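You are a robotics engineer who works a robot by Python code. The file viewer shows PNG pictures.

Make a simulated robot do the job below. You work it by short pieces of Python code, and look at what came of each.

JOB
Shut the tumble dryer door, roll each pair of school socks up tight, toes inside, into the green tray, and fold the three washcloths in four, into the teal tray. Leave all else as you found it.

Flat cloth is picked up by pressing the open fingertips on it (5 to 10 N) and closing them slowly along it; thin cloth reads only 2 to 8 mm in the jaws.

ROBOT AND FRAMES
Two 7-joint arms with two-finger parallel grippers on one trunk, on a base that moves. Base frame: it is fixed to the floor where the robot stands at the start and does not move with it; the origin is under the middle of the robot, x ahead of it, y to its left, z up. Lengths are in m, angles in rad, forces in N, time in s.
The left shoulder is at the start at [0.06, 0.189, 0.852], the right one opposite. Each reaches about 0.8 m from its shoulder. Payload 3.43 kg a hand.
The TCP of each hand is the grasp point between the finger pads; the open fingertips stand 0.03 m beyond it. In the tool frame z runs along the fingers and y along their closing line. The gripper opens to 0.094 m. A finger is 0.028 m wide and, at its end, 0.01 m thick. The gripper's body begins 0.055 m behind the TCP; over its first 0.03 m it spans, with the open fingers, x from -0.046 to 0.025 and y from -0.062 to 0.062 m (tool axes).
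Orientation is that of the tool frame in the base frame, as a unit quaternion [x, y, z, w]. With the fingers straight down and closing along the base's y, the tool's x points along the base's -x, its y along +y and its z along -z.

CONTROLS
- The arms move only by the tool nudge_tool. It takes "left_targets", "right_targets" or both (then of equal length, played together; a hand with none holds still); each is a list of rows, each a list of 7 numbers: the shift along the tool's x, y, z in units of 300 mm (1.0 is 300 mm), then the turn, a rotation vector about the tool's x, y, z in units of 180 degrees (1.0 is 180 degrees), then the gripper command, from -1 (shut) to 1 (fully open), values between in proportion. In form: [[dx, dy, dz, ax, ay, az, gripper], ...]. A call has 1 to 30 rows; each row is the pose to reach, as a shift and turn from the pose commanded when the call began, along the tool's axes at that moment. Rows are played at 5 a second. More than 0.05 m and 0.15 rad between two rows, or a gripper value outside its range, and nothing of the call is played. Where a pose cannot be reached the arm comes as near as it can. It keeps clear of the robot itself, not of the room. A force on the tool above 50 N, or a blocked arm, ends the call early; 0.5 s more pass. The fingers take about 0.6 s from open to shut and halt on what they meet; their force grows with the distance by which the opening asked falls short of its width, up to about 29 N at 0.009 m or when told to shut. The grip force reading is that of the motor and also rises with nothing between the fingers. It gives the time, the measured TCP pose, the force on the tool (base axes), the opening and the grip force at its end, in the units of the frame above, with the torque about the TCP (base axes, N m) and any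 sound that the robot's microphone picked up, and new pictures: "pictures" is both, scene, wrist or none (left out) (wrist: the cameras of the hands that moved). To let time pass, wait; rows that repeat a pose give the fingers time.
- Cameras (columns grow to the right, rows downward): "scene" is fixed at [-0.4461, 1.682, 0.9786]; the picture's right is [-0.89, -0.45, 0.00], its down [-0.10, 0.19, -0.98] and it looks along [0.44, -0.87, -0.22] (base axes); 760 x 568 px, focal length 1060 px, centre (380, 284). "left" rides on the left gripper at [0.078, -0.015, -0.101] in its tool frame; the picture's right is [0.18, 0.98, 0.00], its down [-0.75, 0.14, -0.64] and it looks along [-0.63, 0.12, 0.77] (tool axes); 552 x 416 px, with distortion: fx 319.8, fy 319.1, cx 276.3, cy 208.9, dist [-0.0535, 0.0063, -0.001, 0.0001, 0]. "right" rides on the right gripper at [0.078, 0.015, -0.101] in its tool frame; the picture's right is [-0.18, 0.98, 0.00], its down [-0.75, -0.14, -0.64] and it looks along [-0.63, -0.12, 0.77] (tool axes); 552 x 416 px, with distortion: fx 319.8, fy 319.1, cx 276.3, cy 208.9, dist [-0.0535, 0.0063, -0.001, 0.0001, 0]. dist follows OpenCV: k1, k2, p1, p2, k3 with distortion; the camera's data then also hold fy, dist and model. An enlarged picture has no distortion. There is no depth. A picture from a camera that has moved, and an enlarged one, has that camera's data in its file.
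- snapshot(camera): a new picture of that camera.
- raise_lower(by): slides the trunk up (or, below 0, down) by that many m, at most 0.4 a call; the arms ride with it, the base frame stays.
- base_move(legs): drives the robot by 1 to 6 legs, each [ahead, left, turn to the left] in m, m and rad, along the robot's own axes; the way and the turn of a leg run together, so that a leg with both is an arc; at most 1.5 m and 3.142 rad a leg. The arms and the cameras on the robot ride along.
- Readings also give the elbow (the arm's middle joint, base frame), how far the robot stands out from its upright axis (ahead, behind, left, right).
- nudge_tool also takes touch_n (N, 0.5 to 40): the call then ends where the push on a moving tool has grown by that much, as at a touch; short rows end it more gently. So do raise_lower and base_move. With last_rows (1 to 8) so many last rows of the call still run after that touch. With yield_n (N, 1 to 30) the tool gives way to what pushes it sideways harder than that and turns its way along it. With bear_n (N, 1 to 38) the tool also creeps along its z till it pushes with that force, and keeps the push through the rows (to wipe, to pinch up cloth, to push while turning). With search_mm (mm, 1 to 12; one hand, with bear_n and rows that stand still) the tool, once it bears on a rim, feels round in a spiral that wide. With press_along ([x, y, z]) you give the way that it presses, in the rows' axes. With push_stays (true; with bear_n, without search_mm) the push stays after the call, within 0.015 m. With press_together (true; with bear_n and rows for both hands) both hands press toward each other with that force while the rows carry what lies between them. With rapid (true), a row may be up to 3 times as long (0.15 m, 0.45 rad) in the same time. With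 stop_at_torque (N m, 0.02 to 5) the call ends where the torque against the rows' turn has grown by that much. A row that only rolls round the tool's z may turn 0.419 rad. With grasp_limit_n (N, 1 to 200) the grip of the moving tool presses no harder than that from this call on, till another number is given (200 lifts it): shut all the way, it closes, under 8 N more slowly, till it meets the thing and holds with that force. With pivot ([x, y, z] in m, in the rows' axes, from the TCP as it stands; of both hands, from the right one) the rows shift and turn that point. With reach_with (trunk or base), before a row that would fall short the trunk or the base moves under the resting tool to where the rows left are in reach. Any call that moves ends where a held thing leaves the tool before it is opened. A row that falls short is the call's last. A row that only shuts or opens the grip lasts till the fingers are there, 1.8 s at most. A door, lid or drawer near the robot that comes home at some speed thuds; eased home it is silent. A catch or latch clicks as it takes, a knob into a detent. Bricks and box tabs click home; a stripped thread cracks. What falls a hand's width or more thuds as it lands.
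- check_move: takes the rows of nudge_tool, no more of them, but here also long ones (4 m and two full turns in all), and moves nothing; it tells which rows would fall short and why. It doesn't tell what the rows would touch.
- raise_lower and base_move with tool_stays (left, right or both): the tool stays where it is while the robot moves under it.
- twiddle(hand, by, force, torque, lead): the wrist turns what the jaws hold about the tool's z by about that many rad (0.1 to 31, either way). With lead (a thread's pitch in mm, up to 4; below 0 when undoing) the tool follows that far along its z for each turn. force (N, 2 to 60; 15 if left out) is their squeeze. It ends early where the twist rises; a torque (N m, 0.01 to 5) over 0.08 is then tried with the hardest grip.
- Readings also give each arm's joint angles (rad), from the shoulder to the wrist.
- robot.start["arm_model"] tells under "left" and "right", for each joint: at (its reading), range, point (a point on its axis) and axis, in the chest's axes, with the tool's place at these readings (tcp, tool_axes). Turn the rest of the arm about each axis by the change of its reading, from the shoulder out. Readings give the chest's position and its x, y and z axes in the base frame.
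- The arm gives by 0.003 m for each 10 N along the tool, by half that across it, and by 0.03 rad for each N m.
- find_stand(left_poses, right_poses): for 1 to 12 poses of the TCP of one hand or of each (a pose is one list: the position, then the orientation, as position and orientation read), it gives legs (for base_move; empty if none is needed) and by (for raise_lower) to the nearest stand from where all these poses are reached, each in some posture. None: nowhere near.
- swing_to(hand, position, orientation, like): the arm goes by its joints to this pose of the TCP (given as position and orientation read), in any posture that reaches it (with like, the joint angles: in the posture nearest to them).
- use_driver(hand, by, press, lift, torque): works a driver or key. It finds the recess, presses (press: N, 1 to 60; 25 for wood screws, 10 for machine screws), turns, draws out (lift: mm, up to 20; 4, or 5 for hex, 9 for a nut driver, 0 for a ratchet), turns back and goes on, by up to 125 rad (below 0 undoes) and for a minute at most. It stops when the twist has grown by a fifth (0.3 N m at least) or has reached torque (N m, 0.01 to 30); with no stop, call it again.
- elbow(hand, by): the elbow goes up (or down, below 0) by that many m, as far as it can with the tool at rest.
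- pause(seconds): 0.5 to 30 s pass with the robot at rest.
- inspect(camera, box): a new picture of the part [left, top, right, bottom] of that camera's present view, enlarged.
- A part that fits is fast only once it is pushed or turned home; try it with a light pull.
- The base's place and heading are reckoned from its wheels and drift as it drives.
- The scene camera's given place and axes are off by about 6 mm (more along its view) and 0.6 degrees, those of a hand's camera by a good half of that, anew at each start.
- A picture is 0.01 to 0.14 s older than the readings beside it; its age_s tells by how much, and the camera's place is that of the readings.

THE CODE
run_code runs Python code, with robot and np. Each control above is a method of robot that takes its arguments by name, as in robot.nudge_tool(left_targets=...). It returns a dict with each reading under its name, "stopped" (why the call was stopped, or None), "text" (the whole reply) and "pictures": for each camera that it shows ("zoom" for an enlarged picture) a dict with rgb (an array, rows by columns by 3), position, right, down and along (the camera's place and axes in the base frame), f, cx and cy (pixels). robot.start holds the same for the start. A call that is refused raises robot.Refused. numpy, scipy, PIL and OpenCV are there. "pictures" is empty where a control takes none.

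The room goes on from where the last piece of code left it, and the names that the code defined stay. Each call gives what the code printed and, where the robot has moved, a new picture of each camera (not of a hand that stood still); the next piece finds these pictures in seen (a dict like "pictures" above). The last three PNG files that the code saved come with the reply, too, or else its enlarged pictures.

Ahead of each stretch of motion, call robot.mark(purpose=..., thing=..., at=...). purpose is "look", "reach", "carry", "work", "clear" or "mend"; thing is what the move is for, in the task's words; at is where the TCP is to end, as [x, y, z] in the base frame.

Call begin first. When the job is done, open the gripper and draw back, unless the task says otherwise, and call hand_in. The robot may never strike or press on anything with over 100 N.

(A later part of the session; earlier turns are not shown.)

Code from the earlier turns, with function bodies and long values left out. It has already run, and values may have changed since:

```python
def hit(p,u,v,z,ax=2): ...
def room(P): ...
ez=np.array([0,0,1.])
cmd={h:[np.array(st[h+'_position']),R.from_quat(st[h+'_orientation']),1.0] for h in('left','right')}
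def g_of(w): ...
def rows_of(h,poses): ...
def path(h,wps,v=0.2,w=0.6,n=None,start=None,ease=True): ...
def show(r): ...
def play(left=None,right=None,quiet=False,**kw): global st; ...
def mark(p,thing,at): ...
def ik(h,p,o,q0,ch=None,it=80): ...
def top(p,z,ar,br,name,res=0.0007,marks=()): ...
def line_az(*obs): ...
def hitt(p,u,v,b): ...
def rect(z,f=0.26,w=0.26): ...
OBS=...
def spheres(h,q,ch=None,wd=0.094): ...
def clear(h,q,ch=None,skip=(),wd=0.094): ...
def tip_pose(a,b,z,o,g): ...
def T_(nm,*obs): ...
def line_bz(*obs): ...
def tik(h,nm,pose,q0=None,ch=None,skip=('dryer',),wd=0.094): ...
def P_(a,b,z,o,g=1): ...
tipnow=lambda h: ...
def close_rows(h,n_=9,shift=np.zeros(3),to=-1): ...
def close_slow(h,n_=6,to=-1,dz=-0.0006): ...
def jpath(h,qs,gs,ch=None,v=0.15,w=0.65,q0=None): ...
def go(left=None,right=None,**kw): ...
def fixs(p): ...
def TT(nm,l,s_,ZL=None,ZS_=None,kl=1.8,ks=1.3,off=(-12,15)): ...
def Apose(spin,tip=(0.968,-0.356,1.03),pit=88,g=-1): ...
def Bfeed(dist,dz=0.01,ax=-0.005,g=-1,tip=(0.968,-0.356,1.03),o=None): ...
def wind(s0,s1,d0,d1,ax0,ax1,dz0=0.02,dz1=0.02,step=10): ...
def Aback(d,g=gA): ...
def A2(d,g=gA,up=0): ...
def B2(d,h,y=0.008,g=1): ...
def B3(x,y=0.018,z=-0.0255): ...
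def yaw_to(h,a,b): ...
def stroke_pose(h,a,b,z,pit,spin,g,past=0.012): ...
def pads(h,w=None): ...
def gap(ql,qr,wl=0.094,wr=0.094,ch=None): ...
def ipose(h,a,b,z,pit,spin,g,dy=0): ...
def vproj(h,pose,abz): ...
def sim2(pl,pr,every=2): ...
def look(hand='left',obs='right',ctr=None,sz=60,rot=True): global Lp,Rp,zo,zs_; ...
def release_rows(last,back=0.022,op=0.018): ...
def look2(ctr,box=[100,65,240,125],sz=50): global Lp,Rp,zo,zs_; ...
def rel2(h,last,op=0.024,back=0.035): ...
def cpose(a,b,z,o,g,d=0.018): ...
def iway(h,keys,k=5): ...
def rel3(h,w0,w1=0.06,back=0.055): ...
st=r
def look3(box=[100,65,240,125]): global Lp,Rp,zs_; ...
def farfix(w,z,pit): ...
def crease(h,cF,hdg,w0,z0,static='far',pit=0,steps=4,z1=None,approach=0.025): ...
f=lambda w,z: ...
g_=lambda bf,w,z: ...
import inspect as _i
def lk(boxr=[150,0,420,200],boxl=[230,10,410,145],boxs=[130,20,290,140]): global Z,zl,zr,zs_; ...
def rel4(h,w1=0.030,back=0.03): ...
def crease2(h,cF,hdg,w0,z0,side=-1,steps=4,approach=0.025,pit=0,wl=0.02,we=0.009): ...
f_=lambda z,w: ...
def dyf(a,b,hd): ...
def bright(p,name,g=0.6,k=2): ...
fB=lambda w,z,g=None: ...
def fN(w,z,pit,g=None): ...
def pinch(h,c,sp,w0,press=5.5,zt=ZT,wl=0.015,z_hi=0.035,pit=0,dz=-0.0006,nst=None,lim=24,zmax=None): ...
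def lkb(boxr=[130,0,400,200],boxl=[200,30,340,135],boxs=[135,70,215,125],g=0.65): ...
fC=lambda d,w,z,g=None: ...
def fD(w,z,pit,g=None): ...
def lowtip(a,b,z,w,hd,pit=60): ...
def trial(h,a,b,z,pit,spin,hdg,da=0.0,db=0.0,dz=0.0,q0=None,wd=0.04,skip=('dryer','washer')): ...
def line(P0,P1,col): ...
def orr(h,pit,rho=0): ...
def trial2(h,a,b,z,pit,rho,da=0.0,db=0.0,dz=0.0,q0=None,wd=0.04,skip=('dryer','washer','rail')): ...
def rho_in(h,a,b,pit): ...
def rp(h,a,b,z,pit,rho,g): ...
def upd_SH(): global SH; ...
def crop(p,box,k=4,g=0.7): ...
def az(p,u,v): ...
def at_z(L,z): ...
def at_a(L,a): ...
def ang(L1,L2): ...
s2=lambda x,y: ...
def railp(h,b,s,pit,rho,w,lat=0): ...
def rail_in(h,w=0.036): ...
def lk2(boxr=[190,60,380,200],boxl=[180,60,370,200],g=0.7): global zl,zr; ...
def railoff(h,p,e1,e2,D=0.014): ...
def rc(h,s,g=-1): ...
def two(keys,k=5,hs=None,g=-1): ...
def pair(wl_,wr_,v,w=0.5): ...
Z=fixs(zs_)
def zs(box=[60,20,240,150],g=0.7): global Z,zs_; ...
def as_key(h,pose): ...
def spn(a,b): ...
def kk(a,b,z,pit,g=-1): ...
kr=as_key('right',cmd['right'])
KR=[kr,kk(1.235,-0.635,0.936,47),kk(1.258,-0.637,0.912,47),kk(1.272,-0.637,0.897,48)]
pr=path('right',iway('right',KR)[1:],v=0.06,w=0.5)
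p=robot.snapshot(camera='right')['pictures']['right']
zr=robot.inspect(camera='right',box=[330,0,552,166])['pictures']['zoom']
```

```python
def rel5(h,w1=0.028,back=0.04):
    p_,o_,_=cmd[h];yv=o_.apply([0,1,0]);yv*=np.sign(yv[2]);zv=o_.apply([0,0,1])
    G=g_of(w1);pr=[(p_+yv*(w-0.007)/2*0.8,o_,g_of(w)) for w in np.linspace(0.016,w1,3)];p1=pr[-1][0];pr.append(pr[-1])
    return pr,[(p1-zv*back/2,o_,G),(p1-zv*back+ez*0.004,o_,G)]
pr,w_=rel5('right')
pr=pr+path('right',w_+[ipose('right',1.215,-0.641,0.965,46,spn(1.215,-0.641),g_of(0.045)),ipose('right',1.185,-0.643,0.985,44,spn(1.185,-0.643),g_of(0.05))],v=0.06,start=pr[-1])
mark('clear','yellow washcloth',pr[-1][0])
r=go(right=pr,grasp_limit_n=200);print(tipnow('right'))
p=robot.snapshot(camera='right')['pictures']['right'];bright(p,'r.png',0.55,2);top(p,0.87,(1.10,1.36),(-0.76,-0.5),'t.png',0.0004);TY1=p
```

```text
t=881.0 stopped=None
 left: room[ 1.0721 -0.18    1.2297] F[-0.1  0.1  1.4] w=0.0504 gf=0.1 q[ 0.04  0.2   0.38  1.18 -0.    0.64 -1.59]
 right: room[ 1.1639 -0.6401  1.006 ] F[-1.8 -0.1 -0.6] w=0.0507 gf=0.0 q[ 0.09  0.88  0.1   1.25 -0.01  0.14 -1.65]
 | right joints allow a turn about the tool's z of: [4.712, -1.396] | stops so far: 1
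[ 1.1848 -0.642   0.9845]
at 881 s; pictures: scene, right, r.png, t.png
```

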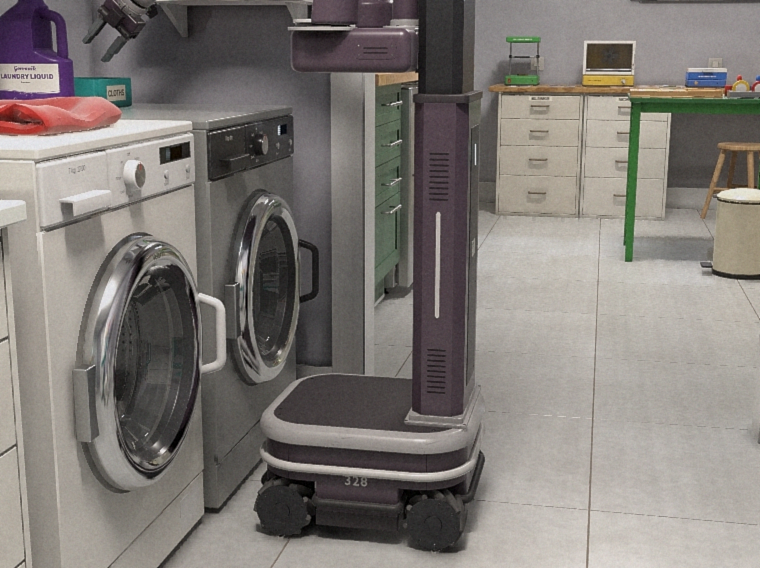

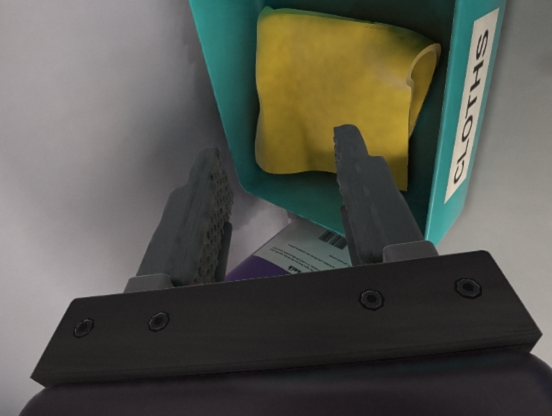

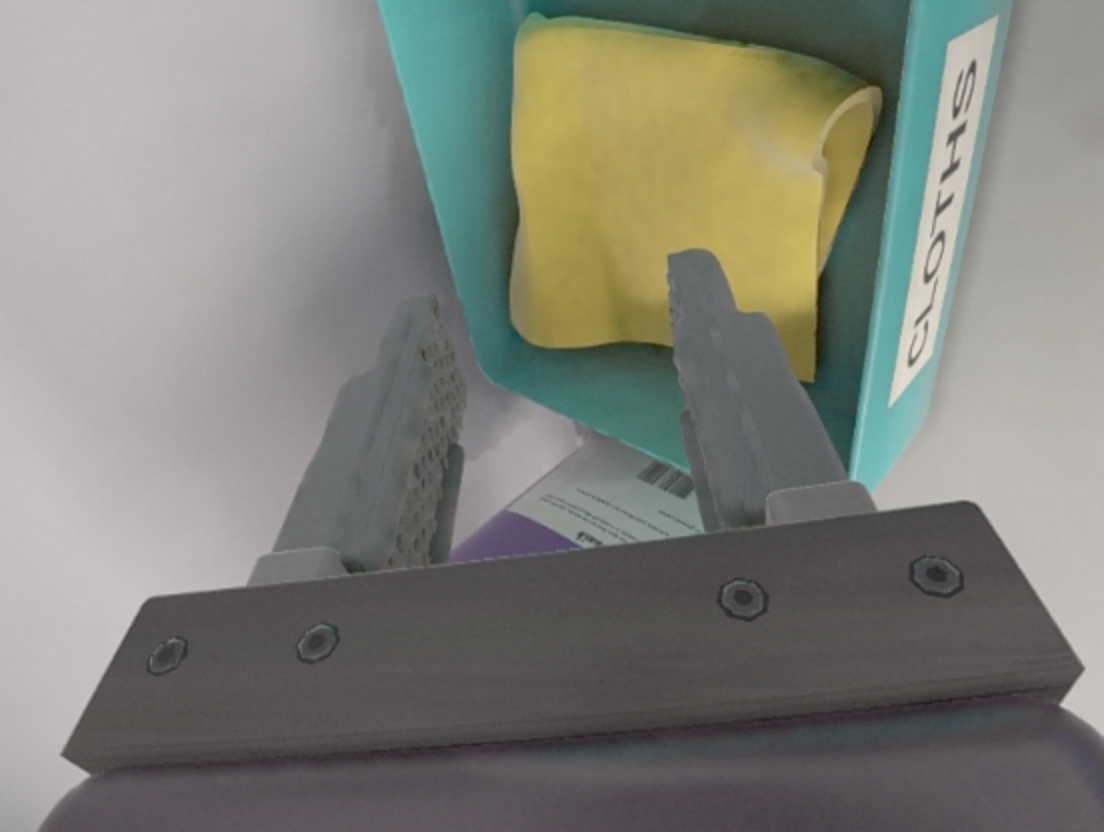

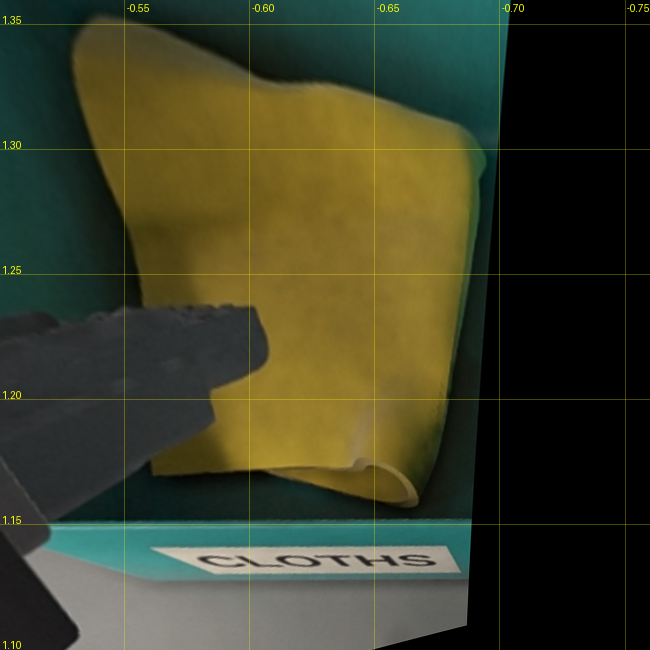

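```python
TZ1=robot.inspect(camera='right',box=[215,0,475,196])['pictures']['zoom'];bright(TZ1,'a.png',0.5,2)
kr=as_key('right',cmd['right'])
KR=[kr,kk(1.15,-0.642,1.003,42,g_of(0.05)),kk(1.115,-0.636,1.03,38,g_of(0.05))]
pr=path('right',iway('right',KR)[1:],v=0.12)
mark('clear','yellow washcloth',pr[-1][0])
r=go(right=pr);print(tipnow('right'))
TZ2=robot.inspect(camera='right',box=[130,0,390,196])['pictures']['zoom'];bright(TZ2,'b.png',0.5,2)
```

```text
t=882.4 stopped=None
 left: room[ 1.0723 -0.1802  1.2298] F[-0.1  0.1  1.8] w=0.0504 gf=0.1 q[ 0.04  0.21  0.38  1.18 -0.    0.64 -1.59]
 right: room[ 1.0964 -0.6342  1.0528] F[-1.7  0.  -0.1] w=0.0507 gf=0.0 q[ 0.09  0.61  0.12  1.5   0.    0.24 -1.66]
 | right joints allow a turn about the tool's z of: [4.712, -1.396] | stops so far: 1
[ 1.1148 -0.6359  1.0292]
at 882 s; pictures: scene, right, a.png, b.png
```

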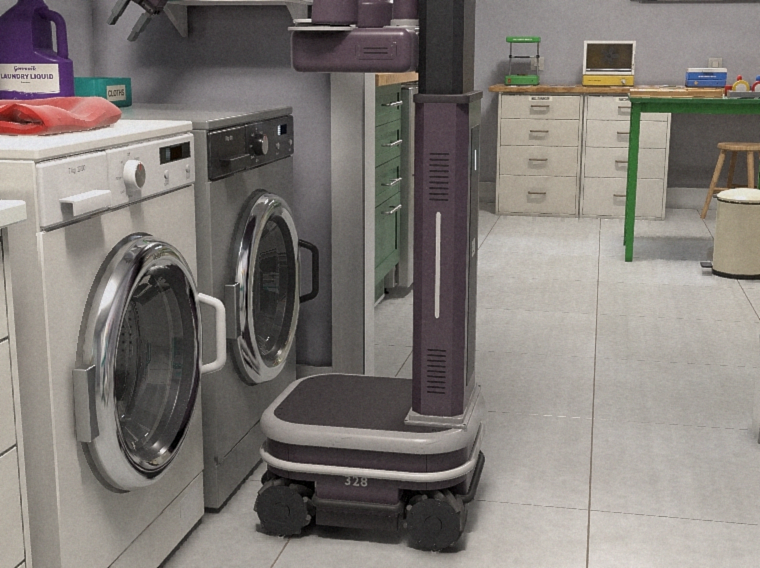

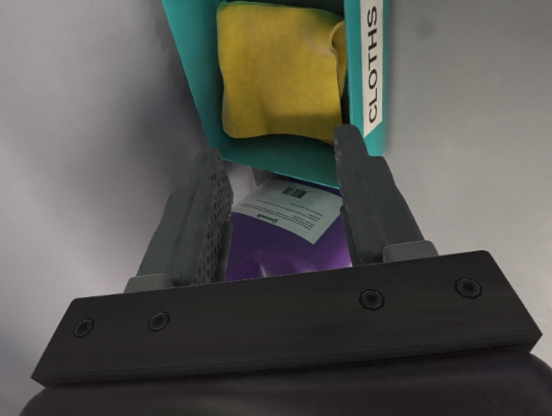

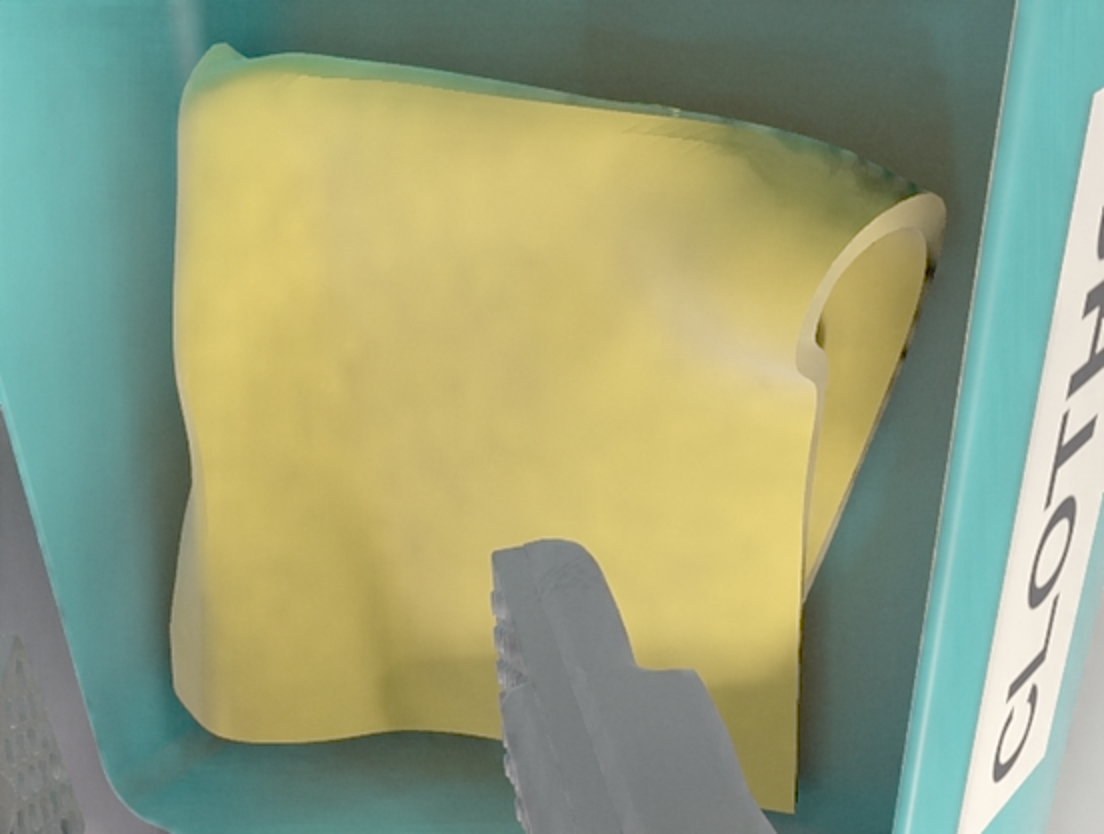

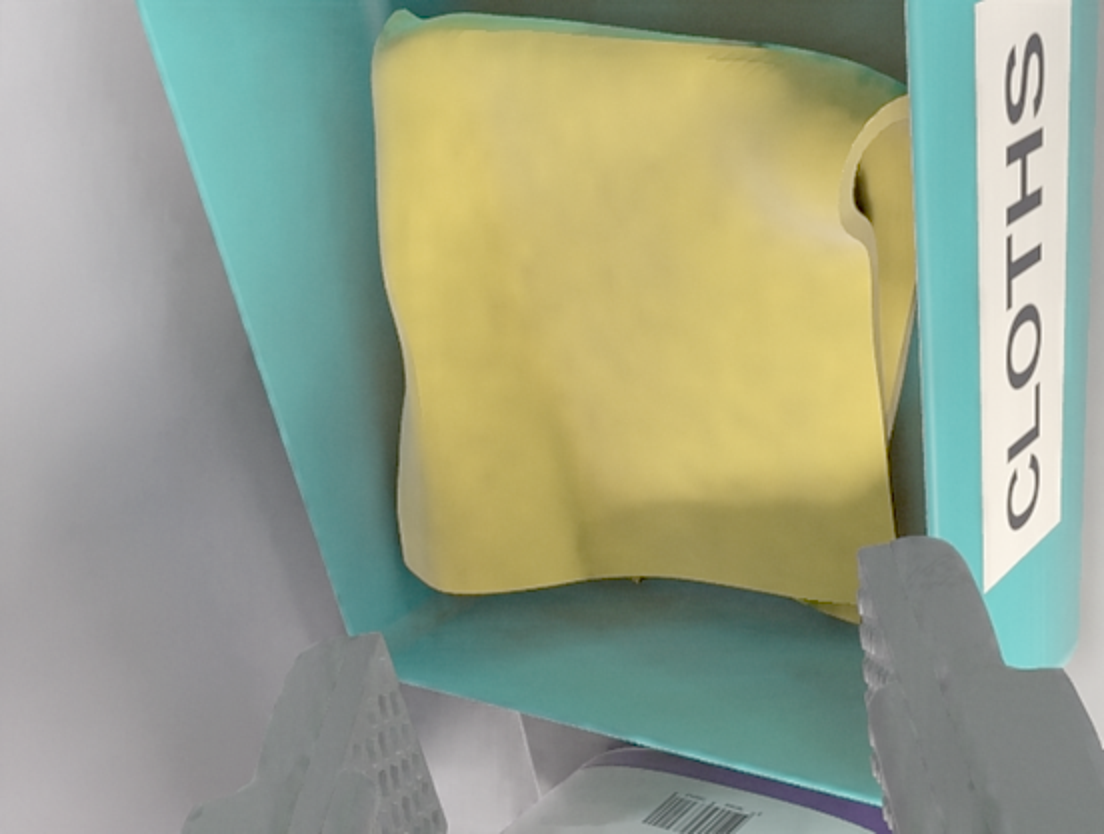

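```python
print('tip',[np.round(room(hit(TZ2,*s2(640,583),z_)),3) for z_ in(0.86,0.87)])
print('2nd',[np.round(room(hit(TZ2,*s2(860,622),z_)),3) for z_ in(0.86,0.87)])
T_('far R kink',(TZ1,*s2(220,45)),(TZ2,*s2(402,10)))
T_('far L',(TZ1,*s2(215,738)),(TZ2,*s2(438,592)))
T_('tube lip',(TZ1,*s2(815,378)),(TZ2,*s2(864,242)))
T_('L low',(TZ1,*s2(405,731)),(TZ2,*s2(600,578)))
print('top corner',room(hit(TZ1,*s2(795,812),0.868)))
zr=robot.inspect(camera='right',box=[240,100,350,183])['pictures']['zoom'];bright(zr,'zr.png',0.45,2)
```

```text
tip [array([ 1.26 , -0.548,  0.86 ]), array([ 1.251, -0.554,  0.87 ])]
2nd [array([ 1.188, -0.548,  0.86 ]), array([ 1.181, -0.554,  0.87 ])]
far R kink [ 1.2966 -0.6937  0.8683] [0.0002 0.0002]
far L [ 1.2828 -0.5676  0.9149] [0.0004 0.0004]
tube lip [ 1.1718 -0.6425  0.8737] [0.0002 0.0002]
L low [ 1.2548 -0.5607  0.8822] [0.0001 0.0001]
top corner [ 1.1704 -0.5599  0.868 ]
at 882 s; pictures: zr.png
```

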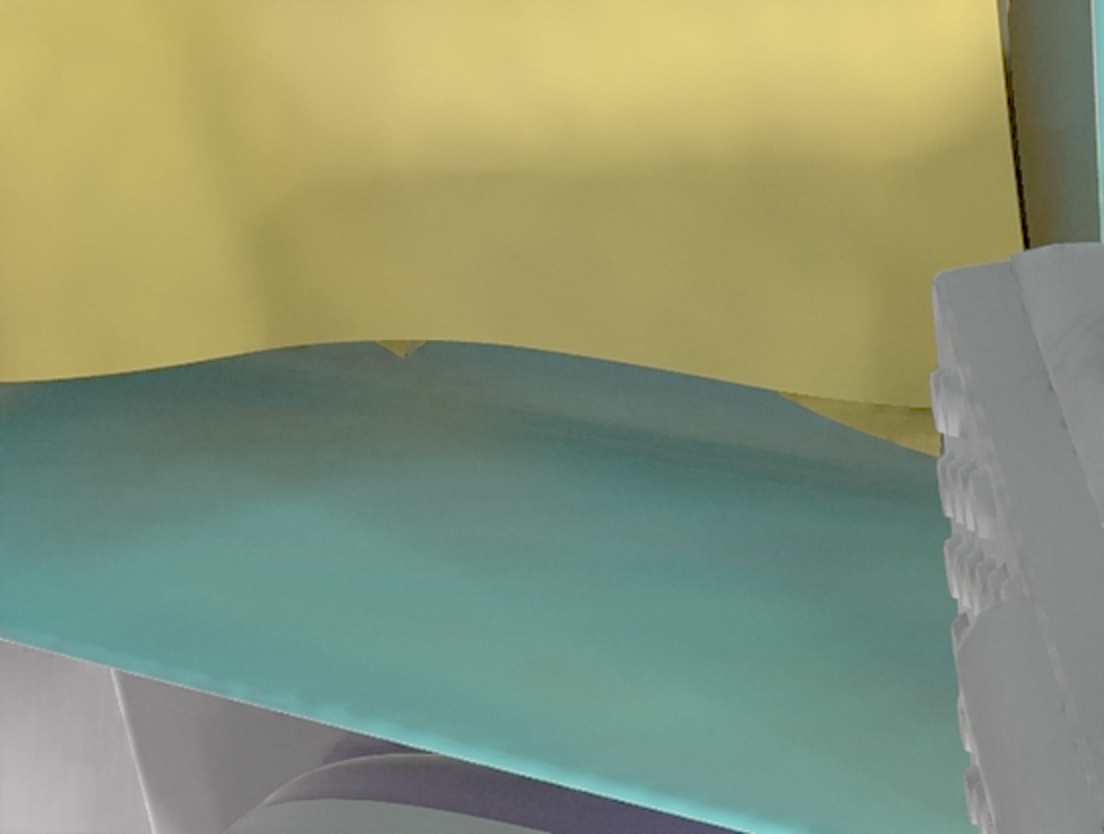

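```python
OBS['rail']=((1.125,1.19),(-0.39,0.2),(1.145,1.295));OBS['bar']=((1.156,1.172),(-0.72,0.2),(1.271,1.285))
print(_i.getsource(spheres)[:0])
def k0(a,b,z,pit,g=-1): return [a,b,z,pit,-yaw_to('right',a,b),g,0]
for a,z,pit in((1.194,0.868,24),(1.194,0.868,26),(1.194,0.868,28),(1.19,0.93,28),(1.21,1.0,38),(1.17,1.10,42),(1.13,1.165,45),(1.14,1.165,50),(1.27,0.99,50),(1.28,0.985,50)):
    k_=k0(a,-0.615,z,pit);ps=ipose('right',*k_[:6]);q0=np.array(st['right_joint angles']);q0[6]=0
    q,e=ik('right',ps[0],ps[1],q0,it=300);print(a,z,pit,np.round(q,2),round(e,4),clear('right',q,None,('dryer','teal'),0.02))
ps=ipose('right',*k0(1.194,-0.615,0.868,26,0)[:6])
print(robot.check_move(right_targets=rows_of('right',[ipose('right',*k0(1.16,-0.615,0.97,28,0)[:6]),ps]))['text'])
```

```text
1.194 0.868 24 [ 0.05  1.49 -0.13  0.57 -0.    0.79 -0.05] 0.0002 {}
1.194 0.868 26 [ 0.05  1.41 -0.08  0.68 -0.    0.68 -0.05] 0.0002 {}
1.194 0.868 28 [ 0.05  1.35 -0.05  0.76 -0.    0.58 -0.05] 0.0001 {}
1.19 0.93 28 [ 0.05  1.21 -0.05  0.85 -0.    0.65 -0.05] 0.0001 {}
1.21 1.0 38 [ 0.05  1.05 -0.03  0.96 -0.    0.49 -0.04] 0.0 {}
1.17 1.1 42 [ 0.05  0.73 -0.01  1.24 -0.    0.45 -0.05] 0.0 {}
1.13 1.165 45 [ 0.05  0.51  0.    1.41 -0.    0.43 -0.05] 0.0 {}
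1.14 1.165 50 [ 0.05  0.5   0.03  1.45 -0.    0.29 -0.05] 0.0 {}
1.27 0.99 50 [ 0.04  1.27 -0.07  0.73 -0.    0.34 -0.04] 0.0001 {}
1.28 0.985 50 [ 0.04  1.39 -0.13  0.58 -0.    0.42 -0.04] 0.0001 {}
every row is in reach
at 882 s; pictures: scene
```

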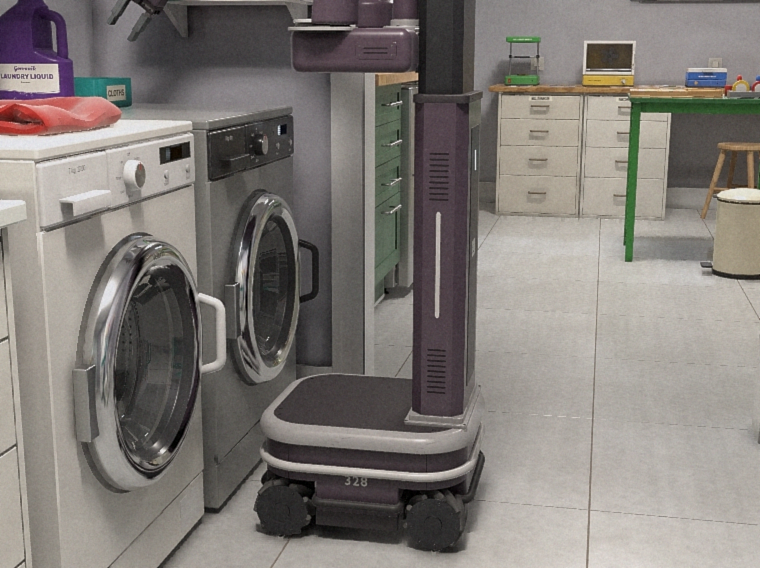

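```python
kr=as_key('right',cmd['right']);G=g_of(0.042);bY=-0.616
KR=[kr,[1.115,-0.628,1.025,33,60,G,0],[1.13,-0.619,1.005,27,22,G,0],k0(1.16,bY,0.96,24,G),k0(1.184,bY,0.905,23,G),k0(1.193,bY,0.882,23,G)]
pr=path('right',iway('right',KR)[1:],v=0.09,w=0.65);sim2(None,pr,3)
mark('mend','yellow washcloth',pr[-1][0])
r=go(right=pr);print(tipnow('right'))
zs([50,30,170,120])
```

```text
0 [ 0.04  0.21  0.38  1.18 -0.    0.64 -1.59] 0 [ 0.09  0.63  0.12  1.48 -0.    0.26 -1.58] 0.0 (0.258, 'up1', 'up1') {'rail': (-0.003, 'fing'), 'bar': (0.029, 'fing')} {'shelf': (0.021, 'cam')}
3 [ 0.04  0.21  0.38  1.18 -0.    0.64 -1.59] 0 [ 0.08  0.65  0.1   1.45 -0.    0.33 -1.32] 0.0 (0.258, 'up1', 'up1') {'rail': (-0.003, 'fing'), 'bar': (0.029, 'fing')} {'shelf': (0.032, 'cam')}
6 [ 0.04  0.21  0.38  1.18 -0.    0.64 -1.59] 0 [ 0.07  0.68  0.08  1.4  -0.    0.41 -0.98] 0.0 (0.258, 'up1', 'up1') {'rail': (-0.003, 'fing'), 'bar': (0.029, 'fing')} {}
9 [ 0.04  0.21  0.38  1.18 -0.    0.64 -1.59] 0 [ 0.06  0.77  0.05  1.3  -0.    0.53 -0.56] 0.0 (0.258, 'up1', 'up1') {'rail': (-0.003, 'fing'), 'bar': (0.029, 'fing')} {}
12 [ 0.04  0.21  0.38  1.18 -0.    0.64 -1.59] 0 [ 0.05  0.95 -0.    1.1  -0.    0.66 -0.14] 0.0 (0.258, 'up1', 'up1') {'rail': (-0.003, 'fing'), 'bar': (0.029, 'fing')} {}
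15 [ 0.04  0.21  0.38  1.18 -0.    0.64 -1.59] 0 [ 0.05  1.16 -0.05  0.88 -0.    0.74 -0.05] 0.0 (0.258, 'up1', 'up1') {'rail': (-0.003, 'fing'), 'bar': (0.029, 'fing')} {'teal': (0.021, 'fing')}
18 [ 0.04  0.21  0.38  1.18 -0.    0.64 -1.59] 0 [ 0.05  1.35 -0.1   0.69 -0.    0.8  -0.05] 0.0 (0.258, 'up1', 'up1') {'rail': (-0.003, 'fing'), 'bar': (0.029, 'fing')} {'teal': (-0.014, 'fing')}
20 [ 0.04  0.21  0.38  1.18 -0.    0.64 -1.59] 0 [ 0.05  1.49 -0.14  0.54 -0.    0.86 -0.05] 0.0 (0.258, 'up1', 'up1') {'rail': (-0.003, 'fing'), 'bar': (0.029, 'fing')} {'teal': (-0.014, 'fing')}
t=887.6 stopped=None
 left: room[ 1.0721 -0.1801  1.2299] F[ 0.  -0.1  1.6] w=0.0504 gf=0.0 q[ 0.04  0.2   0.38  1.18 -0.    0.64 -1.59]
 right: room[ 1.1812 -0.6152  0.9085] F[-1.2  0.1  0. ] w=0.0438 gf=0.2 q[ 0.05  1.44 -0.11  0.58 -0.    0.82 -0.04]
 | right joints allow a turn about the tool's z of: [2.967, -2.967] | stops so far: 1
[ 1.193  -0.6157  0.8809]
at 888 s; pictures: scene, right, z.png
```

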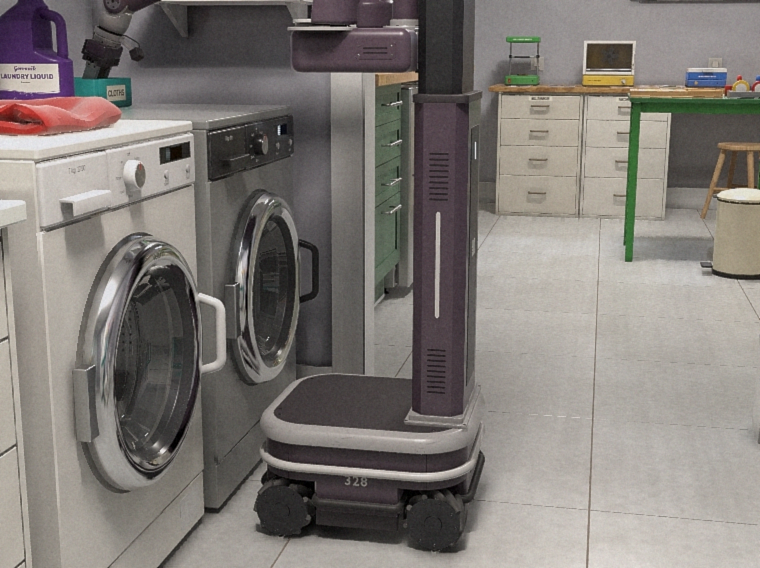

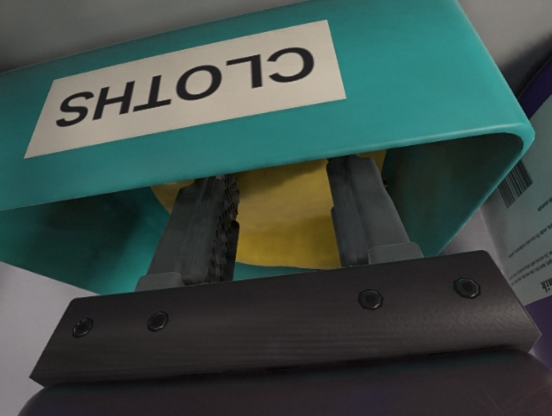

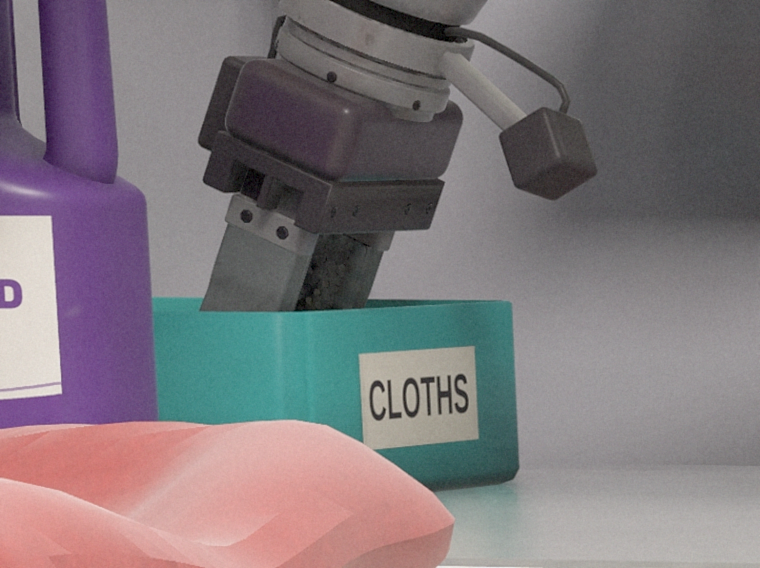

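```python
mark('mend','yellow washcloth',ipose('right',*k0(1.193,bY,0.868,23,G)[:6])[0])
f0=np.array(st['right_force'])
r=play(right=[ipose('right',*k0(1.193,bY,z_,23,G)[:6]) for z_ in np.arange(0.879,0.856,-0.002)],touch_n=5.5,quiet=True)
print('touch',tipnow('right'),r['right_force'],r['stopped'])
if r['stopped'] and tipnow('right')[2]<0.876:
    p_,o_,_=cmd['right'];ws=np.linspace(0.042,0.018,5)[1:]
    pr=[(p_-ez*0.0006*(i+1)/4,o_,g_of(w)) for i,w in enumerate(ws)]
    play(right=pr,quiet=True);print(st['right_force'],st['right_width'])
    r=play(right=[(pr[-1][0]+ez*0.0005,o_,-1)]*2,grasp_limit_n=20)
```

```text
touch [ 1.1935 -0.6155  0.8687] [-0.4, 0.4, 2.2] stopped in row 10 (right hand): the force on the tool changed by as much as was asked; the commanded pose now lies on the row's line, as far along as the tool got
[-1.1, 0.0, 3.2] 0.0183
t=893.3 stopped=None
 left: room[ 1.072  -0.1801  1.23  ] F[-0.2  0.2  1.6] w=0.0504 gf=0.0 q[ 0.04  0.2   0.38  1.18 -0.    0.64 -1.59]
 right: room[ 1.1819 -0.6147  0.8968] F[-0.8 -1.1  4.1] w=0.0069 gf=17.3 q[ 0.05  1.48 -0.12  0.54  0.01  0.82 -0.05]
 | right joints allow a turn about the tool's z of: [2.967, -2.967] | stops so far: 1
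at 893 s; pictures: scene, right
```

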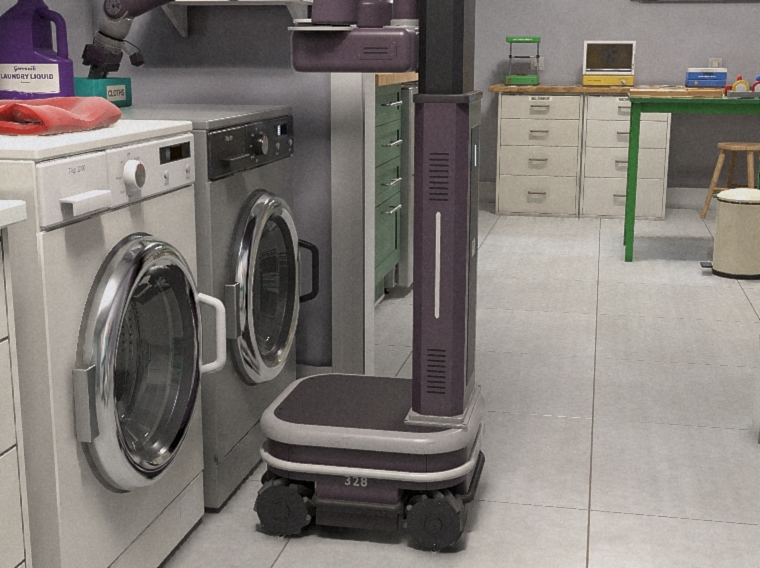

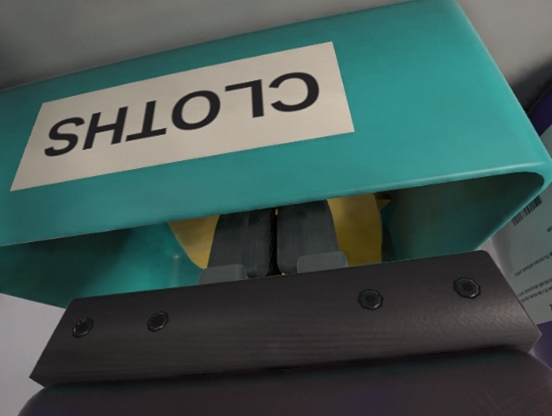

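```python
kr=as_key('right',cmd['right'])
pr=path('right',iway('right',[kr,k0(1.194,bY,0.90,24),k0(1.198,bY,0.95,27)])[1:],v=0.06)
mark('mend','yellow washcloth',pr[-1][0])
r=go(right=pr);print(tipnow('right'))
zs([50,30,170,120])
zr=robot.inspect(camera='right',box=[130,20,430,246])['pictures']['zoom'];bright(zr,'zr.png',0.5,2)
```

```text
t=895.4 stopped=None
 left: room[ 1.0721 -0.18    1.23  ] F[-0.2  0.   1.8] w=0.0504 gf=0.0 q[ 0.04  0.2   0.38  1.18 -0.    0.64 -1.59]
 right: room[ 1.1843 -0.6155  0.9756] F[-1.3  0.  -0.7] w=0.0066 gf=15.8 q[ 0.05  1.25 -0.08  0.72  0.01  0.79 -0.06]
 | right joints allow a turn about the tool's z of: [2.967, -2.967] | stops so far: 1
[ 1.1978 -0.6159  0.9488]
at 896 s; pictures: scene, right, z.png, zr.png
```

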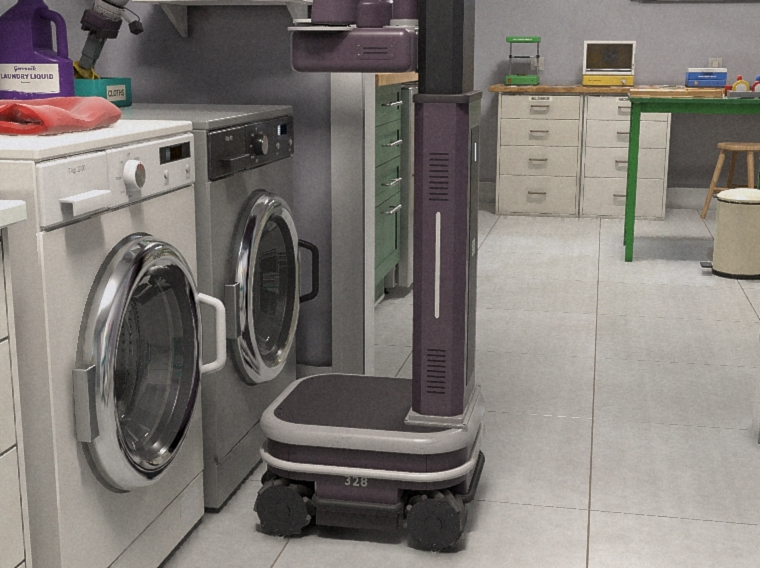

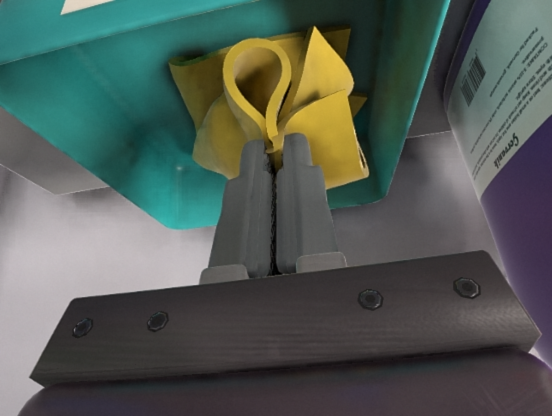

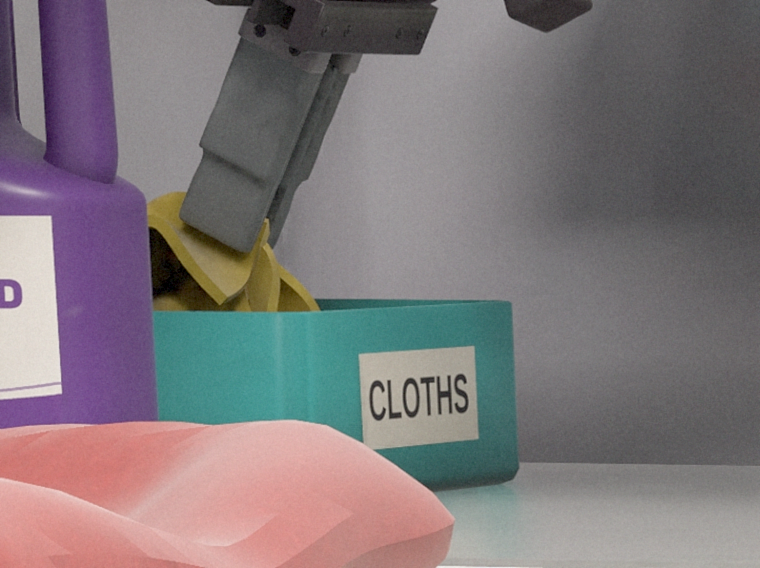

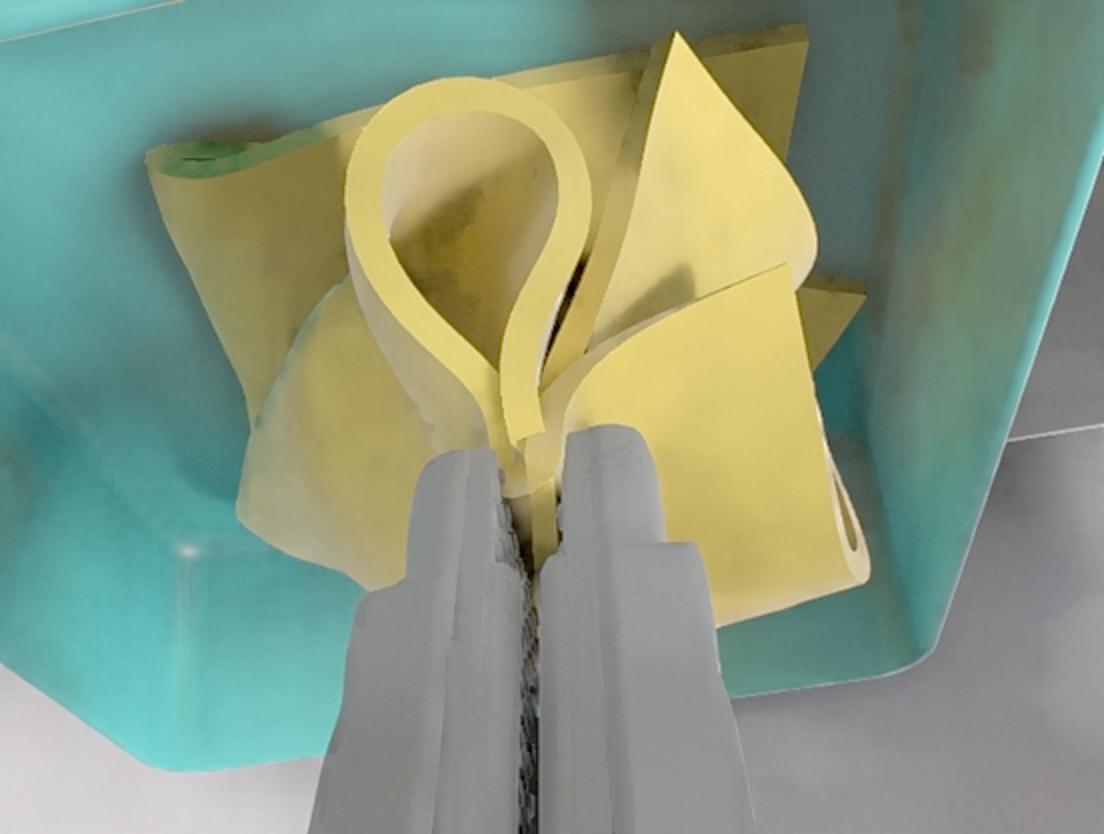

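```python
kr=as_key('right',cmd['right'])
KR=[kr,k0(1.19,bY,1.02,31),k0(1.16,-0.612,1.09,35),k0(1.11,-0.605,1.145,37),k0(1.06,-0.59,1.15,35),k0(1.045,-0.58,1.13,32)]
pr=path('right',iway('right',KR)[1:],v=0.10);sim2(None,pr,3)
mark('mend','yellow washcloth',pr[-1][0])
r=go(right=pr);print(tipnow('right'))
zs([60,0,220,120])
```

```text
0 [ 0.04  0.2   0.38  1.18 -0.    0.64 -1.59] 0 [ 0.05  1.22 -0.08  0.74  0.    0.78 -0.05] 0.0 (0.258, 'up1', 'up1') {'rail': (-0.002, 'fing'), 'bar': (0.029, 'fing')} {'teal': (0.044, 'fing')}
3 [ 0.04  0.2   0.38  1.18 -0.    0.64 -1.59] 0 [ 0.05  1.09 -0.06  0.85 -0.    0.73 -0.05] 0.0 (0.258, 'up1', 'up1') {'rail': (-0.002, 'fing'), 'bar': (0.029, 'fing')} {}
6 [ 0.04  0.2   0.38  1.18 -0.    0.64 -1.59] 0 [ 0.05  0.91 -0.03  1.01 -0.    0.67 -0.05] 0.0 (0.258, 'up1', 'up1') {'rail': (-0.002, 'fing'), 'bar': (0.029, 'fing')} {}
9 [ 0.04  0.2   0.38  1.18 -0.    0.64 -1.59] 0 [ 0.04  0.69 -0.01  1.21 -0.    0.62 -0.04] 0.0 (0.258, 'up1', 'up1') {'rail': (-0.002, 'fing'), 'bar': (0.029, 'fing')} {}
12 [ 0.04  0.2   0.38  1.18 -0.    0.64 -1.59] 0 [ 0.03  0.48  0.02  1.42 -0.    0.58 -0.03] 0.0 (0.258, 'up1', 'up1') {'rail': (-0.002, 'fing'), 'bar': (0.029, 'fing')} {}
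15 [ 0.04  0.2   0.38  1.18 -0.    0.64 -1.59] 0 [ 0.01  0.35  0.05  1.57 -0.    0.57 -0.01] 0.0 (0.258, 'up1', 'up1') {'rail': (-0.002, 'fing'), 'bar': (0.029, 'fing')} {}
17 [ 0.04  0.2   0.38  1.18 -0.    0.64 -1.59] 0 [-0.01  0.34  0.06  1.61 -0.    0.57  0.01] 0.0 (0.258, 'up1', 'up1') {'rail': (-0.002, 'fing'), 'bar': (0.029, 'fing')} {}
t=900.1 stopped=None
 left: room[ 1.0722 -0.18    1.2298] F[-0.2  0.2  1.6] w=0.0504 gf=0.1 q[ 0.04  0.21  0.38  1.18 -0.    0.64 -1.59]
 right: room[ 1.0307 -0.5814  1.1554] F[-1.2  0.  -0.8] w=0.0066 gf=15.8 q[-0.    0.33  0.09  1.58  0.    0.59  0.  ]
 | right joints allow a turn about the tool's z of: [2.967, -2.967] | stops so far: 1
[ 1.0464 -0.5813  1.1299]
at 901 s; pictures: scene, right, z.png
```

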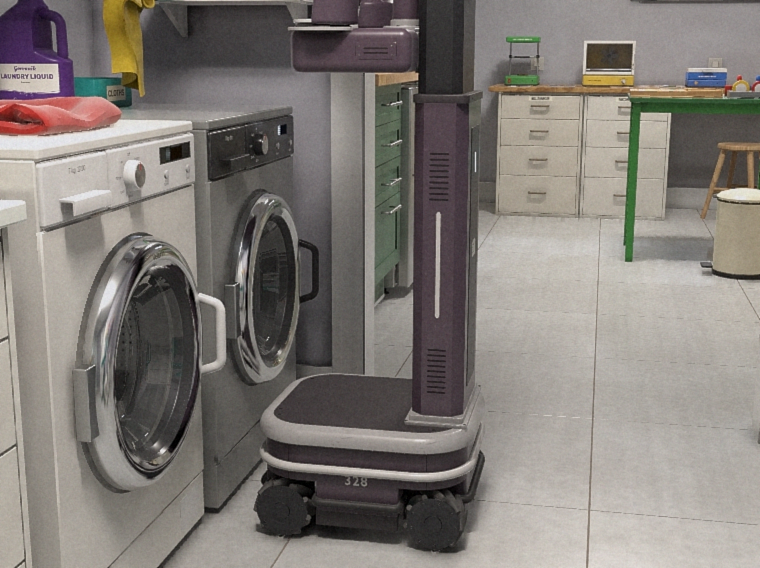

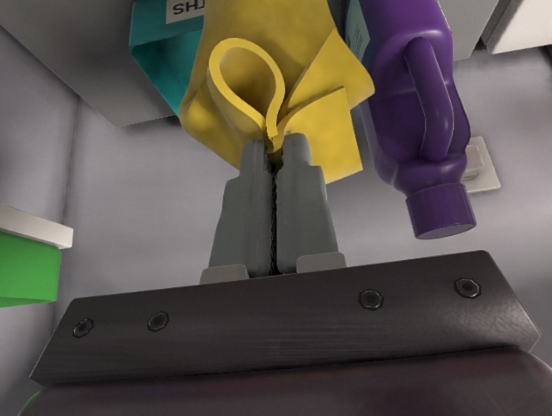

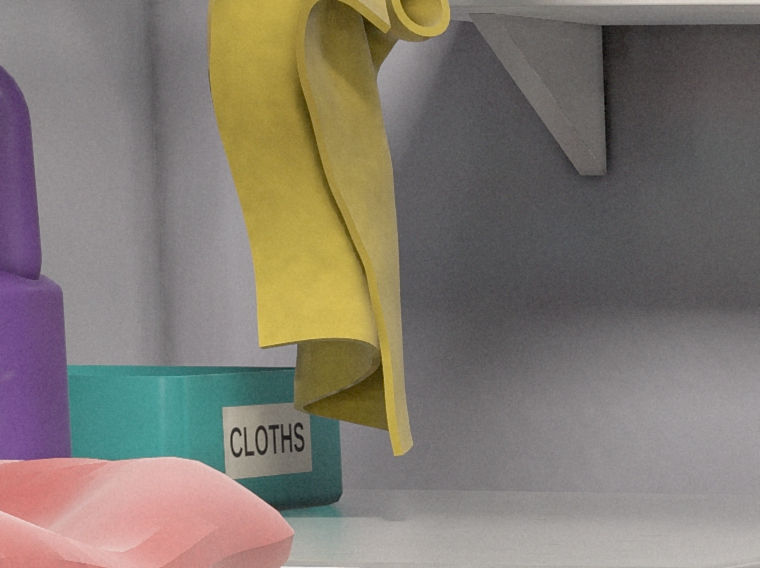

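```python
for nm,u_,v_,b_ in(('outer corner',260,347,-0.52),('inner corner',402,455,-0.53),('tube end',297,410,-0.63)):
    print(nm,np.round(room(hitt(Z,u_,v_,b_)),3),np.round(room(hitt(Z,u_,v_,b_-0.04)),3))
kr=as_key('right',cmd['right']);bS=-0.575
KR=[kr,k0(1.048,bS,1.095,31),k0(1.02,bS,1.068,29),k0(0.98,bS,1.038,26),k0(0.93,bS,0.99,21),k0(0.875,bS,0.935,16),k0(0.835,bS,0.898,12)]
pr=path('right',iway('right',KR)[1:],v=0.09);sim2(None,pr,3)
print(robot.check_move(right_targets=rows_of('right',pr[:30]))['text'],len(pr))
```

```text
outer corner [ 1.08 -0.52  0.94] [ 1.099 -0.56   0.939]
inner corner [ 1.015 -0.53   0.89 ] [ 1.032 -0.57   0.888]
tube end [ 1.114 -0.63   0.907] [ 1.132 -0.67   0.906]
0 [ 0.04  0.21  0.38  1.18 -0.    0.64 -1.59] 0 [-0.01  0.34  0.1   1.59  0.    0.55  0.01] 0.0 (0.258, 'up1', 'up1') {'rail': (-0.003, 'fing'), 'bar': (0.029, 'fing')} {}
3 [ 0.04  0.21  0.38  1.18 -0.    0.64 -1.59] 0 [-0.01  0.36  0.14  1.63 -0.    0.48  0.02] 0.0 (0.258, 'up1', 'up1') {'rail': (-0.003, 'fing'), 'bar': (0.029, 'fing')} {}
6 [ 0.04  0.21  0.38  1.18 -0.    0.64 -1.59] 0 [-0.02  0.29  0.2   1.76 -0.    0.4   0.02] 0.0 (0.258, 'up1', 'up1') {'rail': (-0.003, 'fing'), 'bar': (0.029, 'fing')} {}
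9 [ 0.04  0.21  0.38  1.18 -0.    0.64 -1.59] 0 [-0.02  0.23  0.26  1.9  -0.    0.33  0.02] 0.0 (0.258, 'up1', 'up1') {'rail': (-0.003, 'fing'), 'bar': (0.029, 'fing')} {}
12 [ 0.04  0.21  0.38  1.18 -0.    0.64 -1.59] 0 [-0.02  0.22  0.33  2.01 -0.    0.24  0.02] 0.0 (0.258, 'up1', 'up1') {'rail': (-0.003, 'fing'), 'bar': (0.029, 'fing')} {}
15 [ 0.04  0.21  0.38  1.18 -0.    0.64 -1.59] 0 [-0.02  0.22  0.4   2.08 -0.    0.15  0.02] 0.0 (0.258, 'up1', 'up1') {'rail': (-0.003, 'fing'), 'bar': (0.029, 'fing')} {}
18 [ 0.04  0.21  0.38  1.18 -0.    0.64 -1.59] 0 [-0.02  0.24  0.45  2.13 -0.    0.08  0.03] 0.0 (0.258, 'up1', 'up1') {'rail': (-0.003, 'fing'), 'bar': (0.029, 'fing')} {}
20 [ 0.04  0.21  0.38  1.18 -0.    0.64 -1.59] 0 [-0.02  0.25  0.48  2.15  0.    0.05  0.03] 0.0 (0.258, 'up1', 'up1') {'rail': (-0.003, 'fing'), 'bar': (0.029, 'fing')} {}
every row is in reach 21
at 904 s; pictures: scene
```

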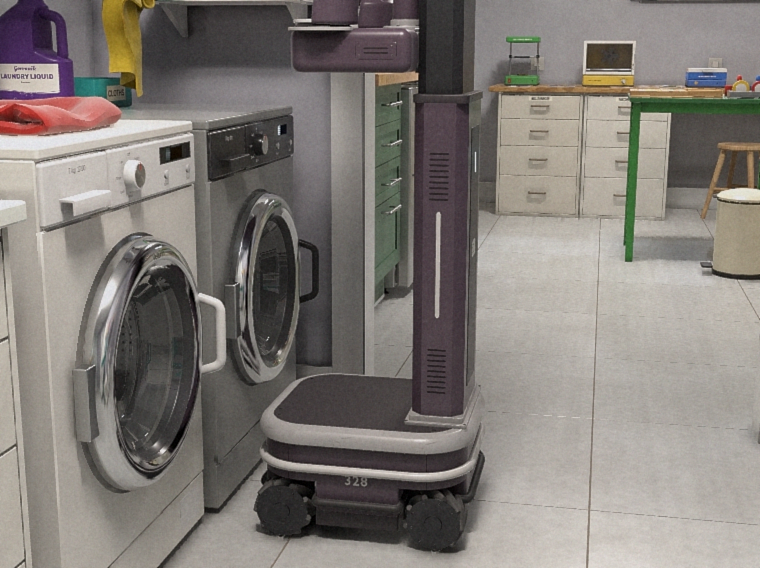

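```python
KR=[kr,k0(1.06,bS,1.096,32),k0(1.03,bS,1.086,31),k0(1.0,bS,1.076,30),k0(0.984,bS,1.042,28),k0(0.94,bS,0.995,23),k0(0.885,bS,0.94,17),k0(0.845,bS,0.905,13)]
pr=path('right',iway('right',KR)[1:],v=0.085)
mark('mend','yellow washcloth',pr[-1][0])
r=go(right=pr);print(tipnow('right'))
zs([90,40,250,150])
p=robot.snapshot(camera='left')['pictures']['left'];bright(p,'l.png',0.7,1)
```

```text
t=908.8 stopped=None
 left: room[ 1.0721 -0.1798  1.2299] F[-0.2  0.2  1.5] w=0.0504 gf=0.2 q[ 0.04  0.21  0.37  1.18 -0.    0.64 -1.59]
 right: room[ 0.8385 -0.5759  0.9348] F[-0.4 -0.1  0. ] w=0.0066 gf=15.0 q[-0.02  0.24  0.47  2.13  0.04  0.08 -0.02]
 | right joints allow a turn about the tool's z of: [5.76, -2.967] | stops so far: 1
[ 0.8451 -0.5757  0.9055]
at 909 s; pictures: scene, right, z.png, l.png
```

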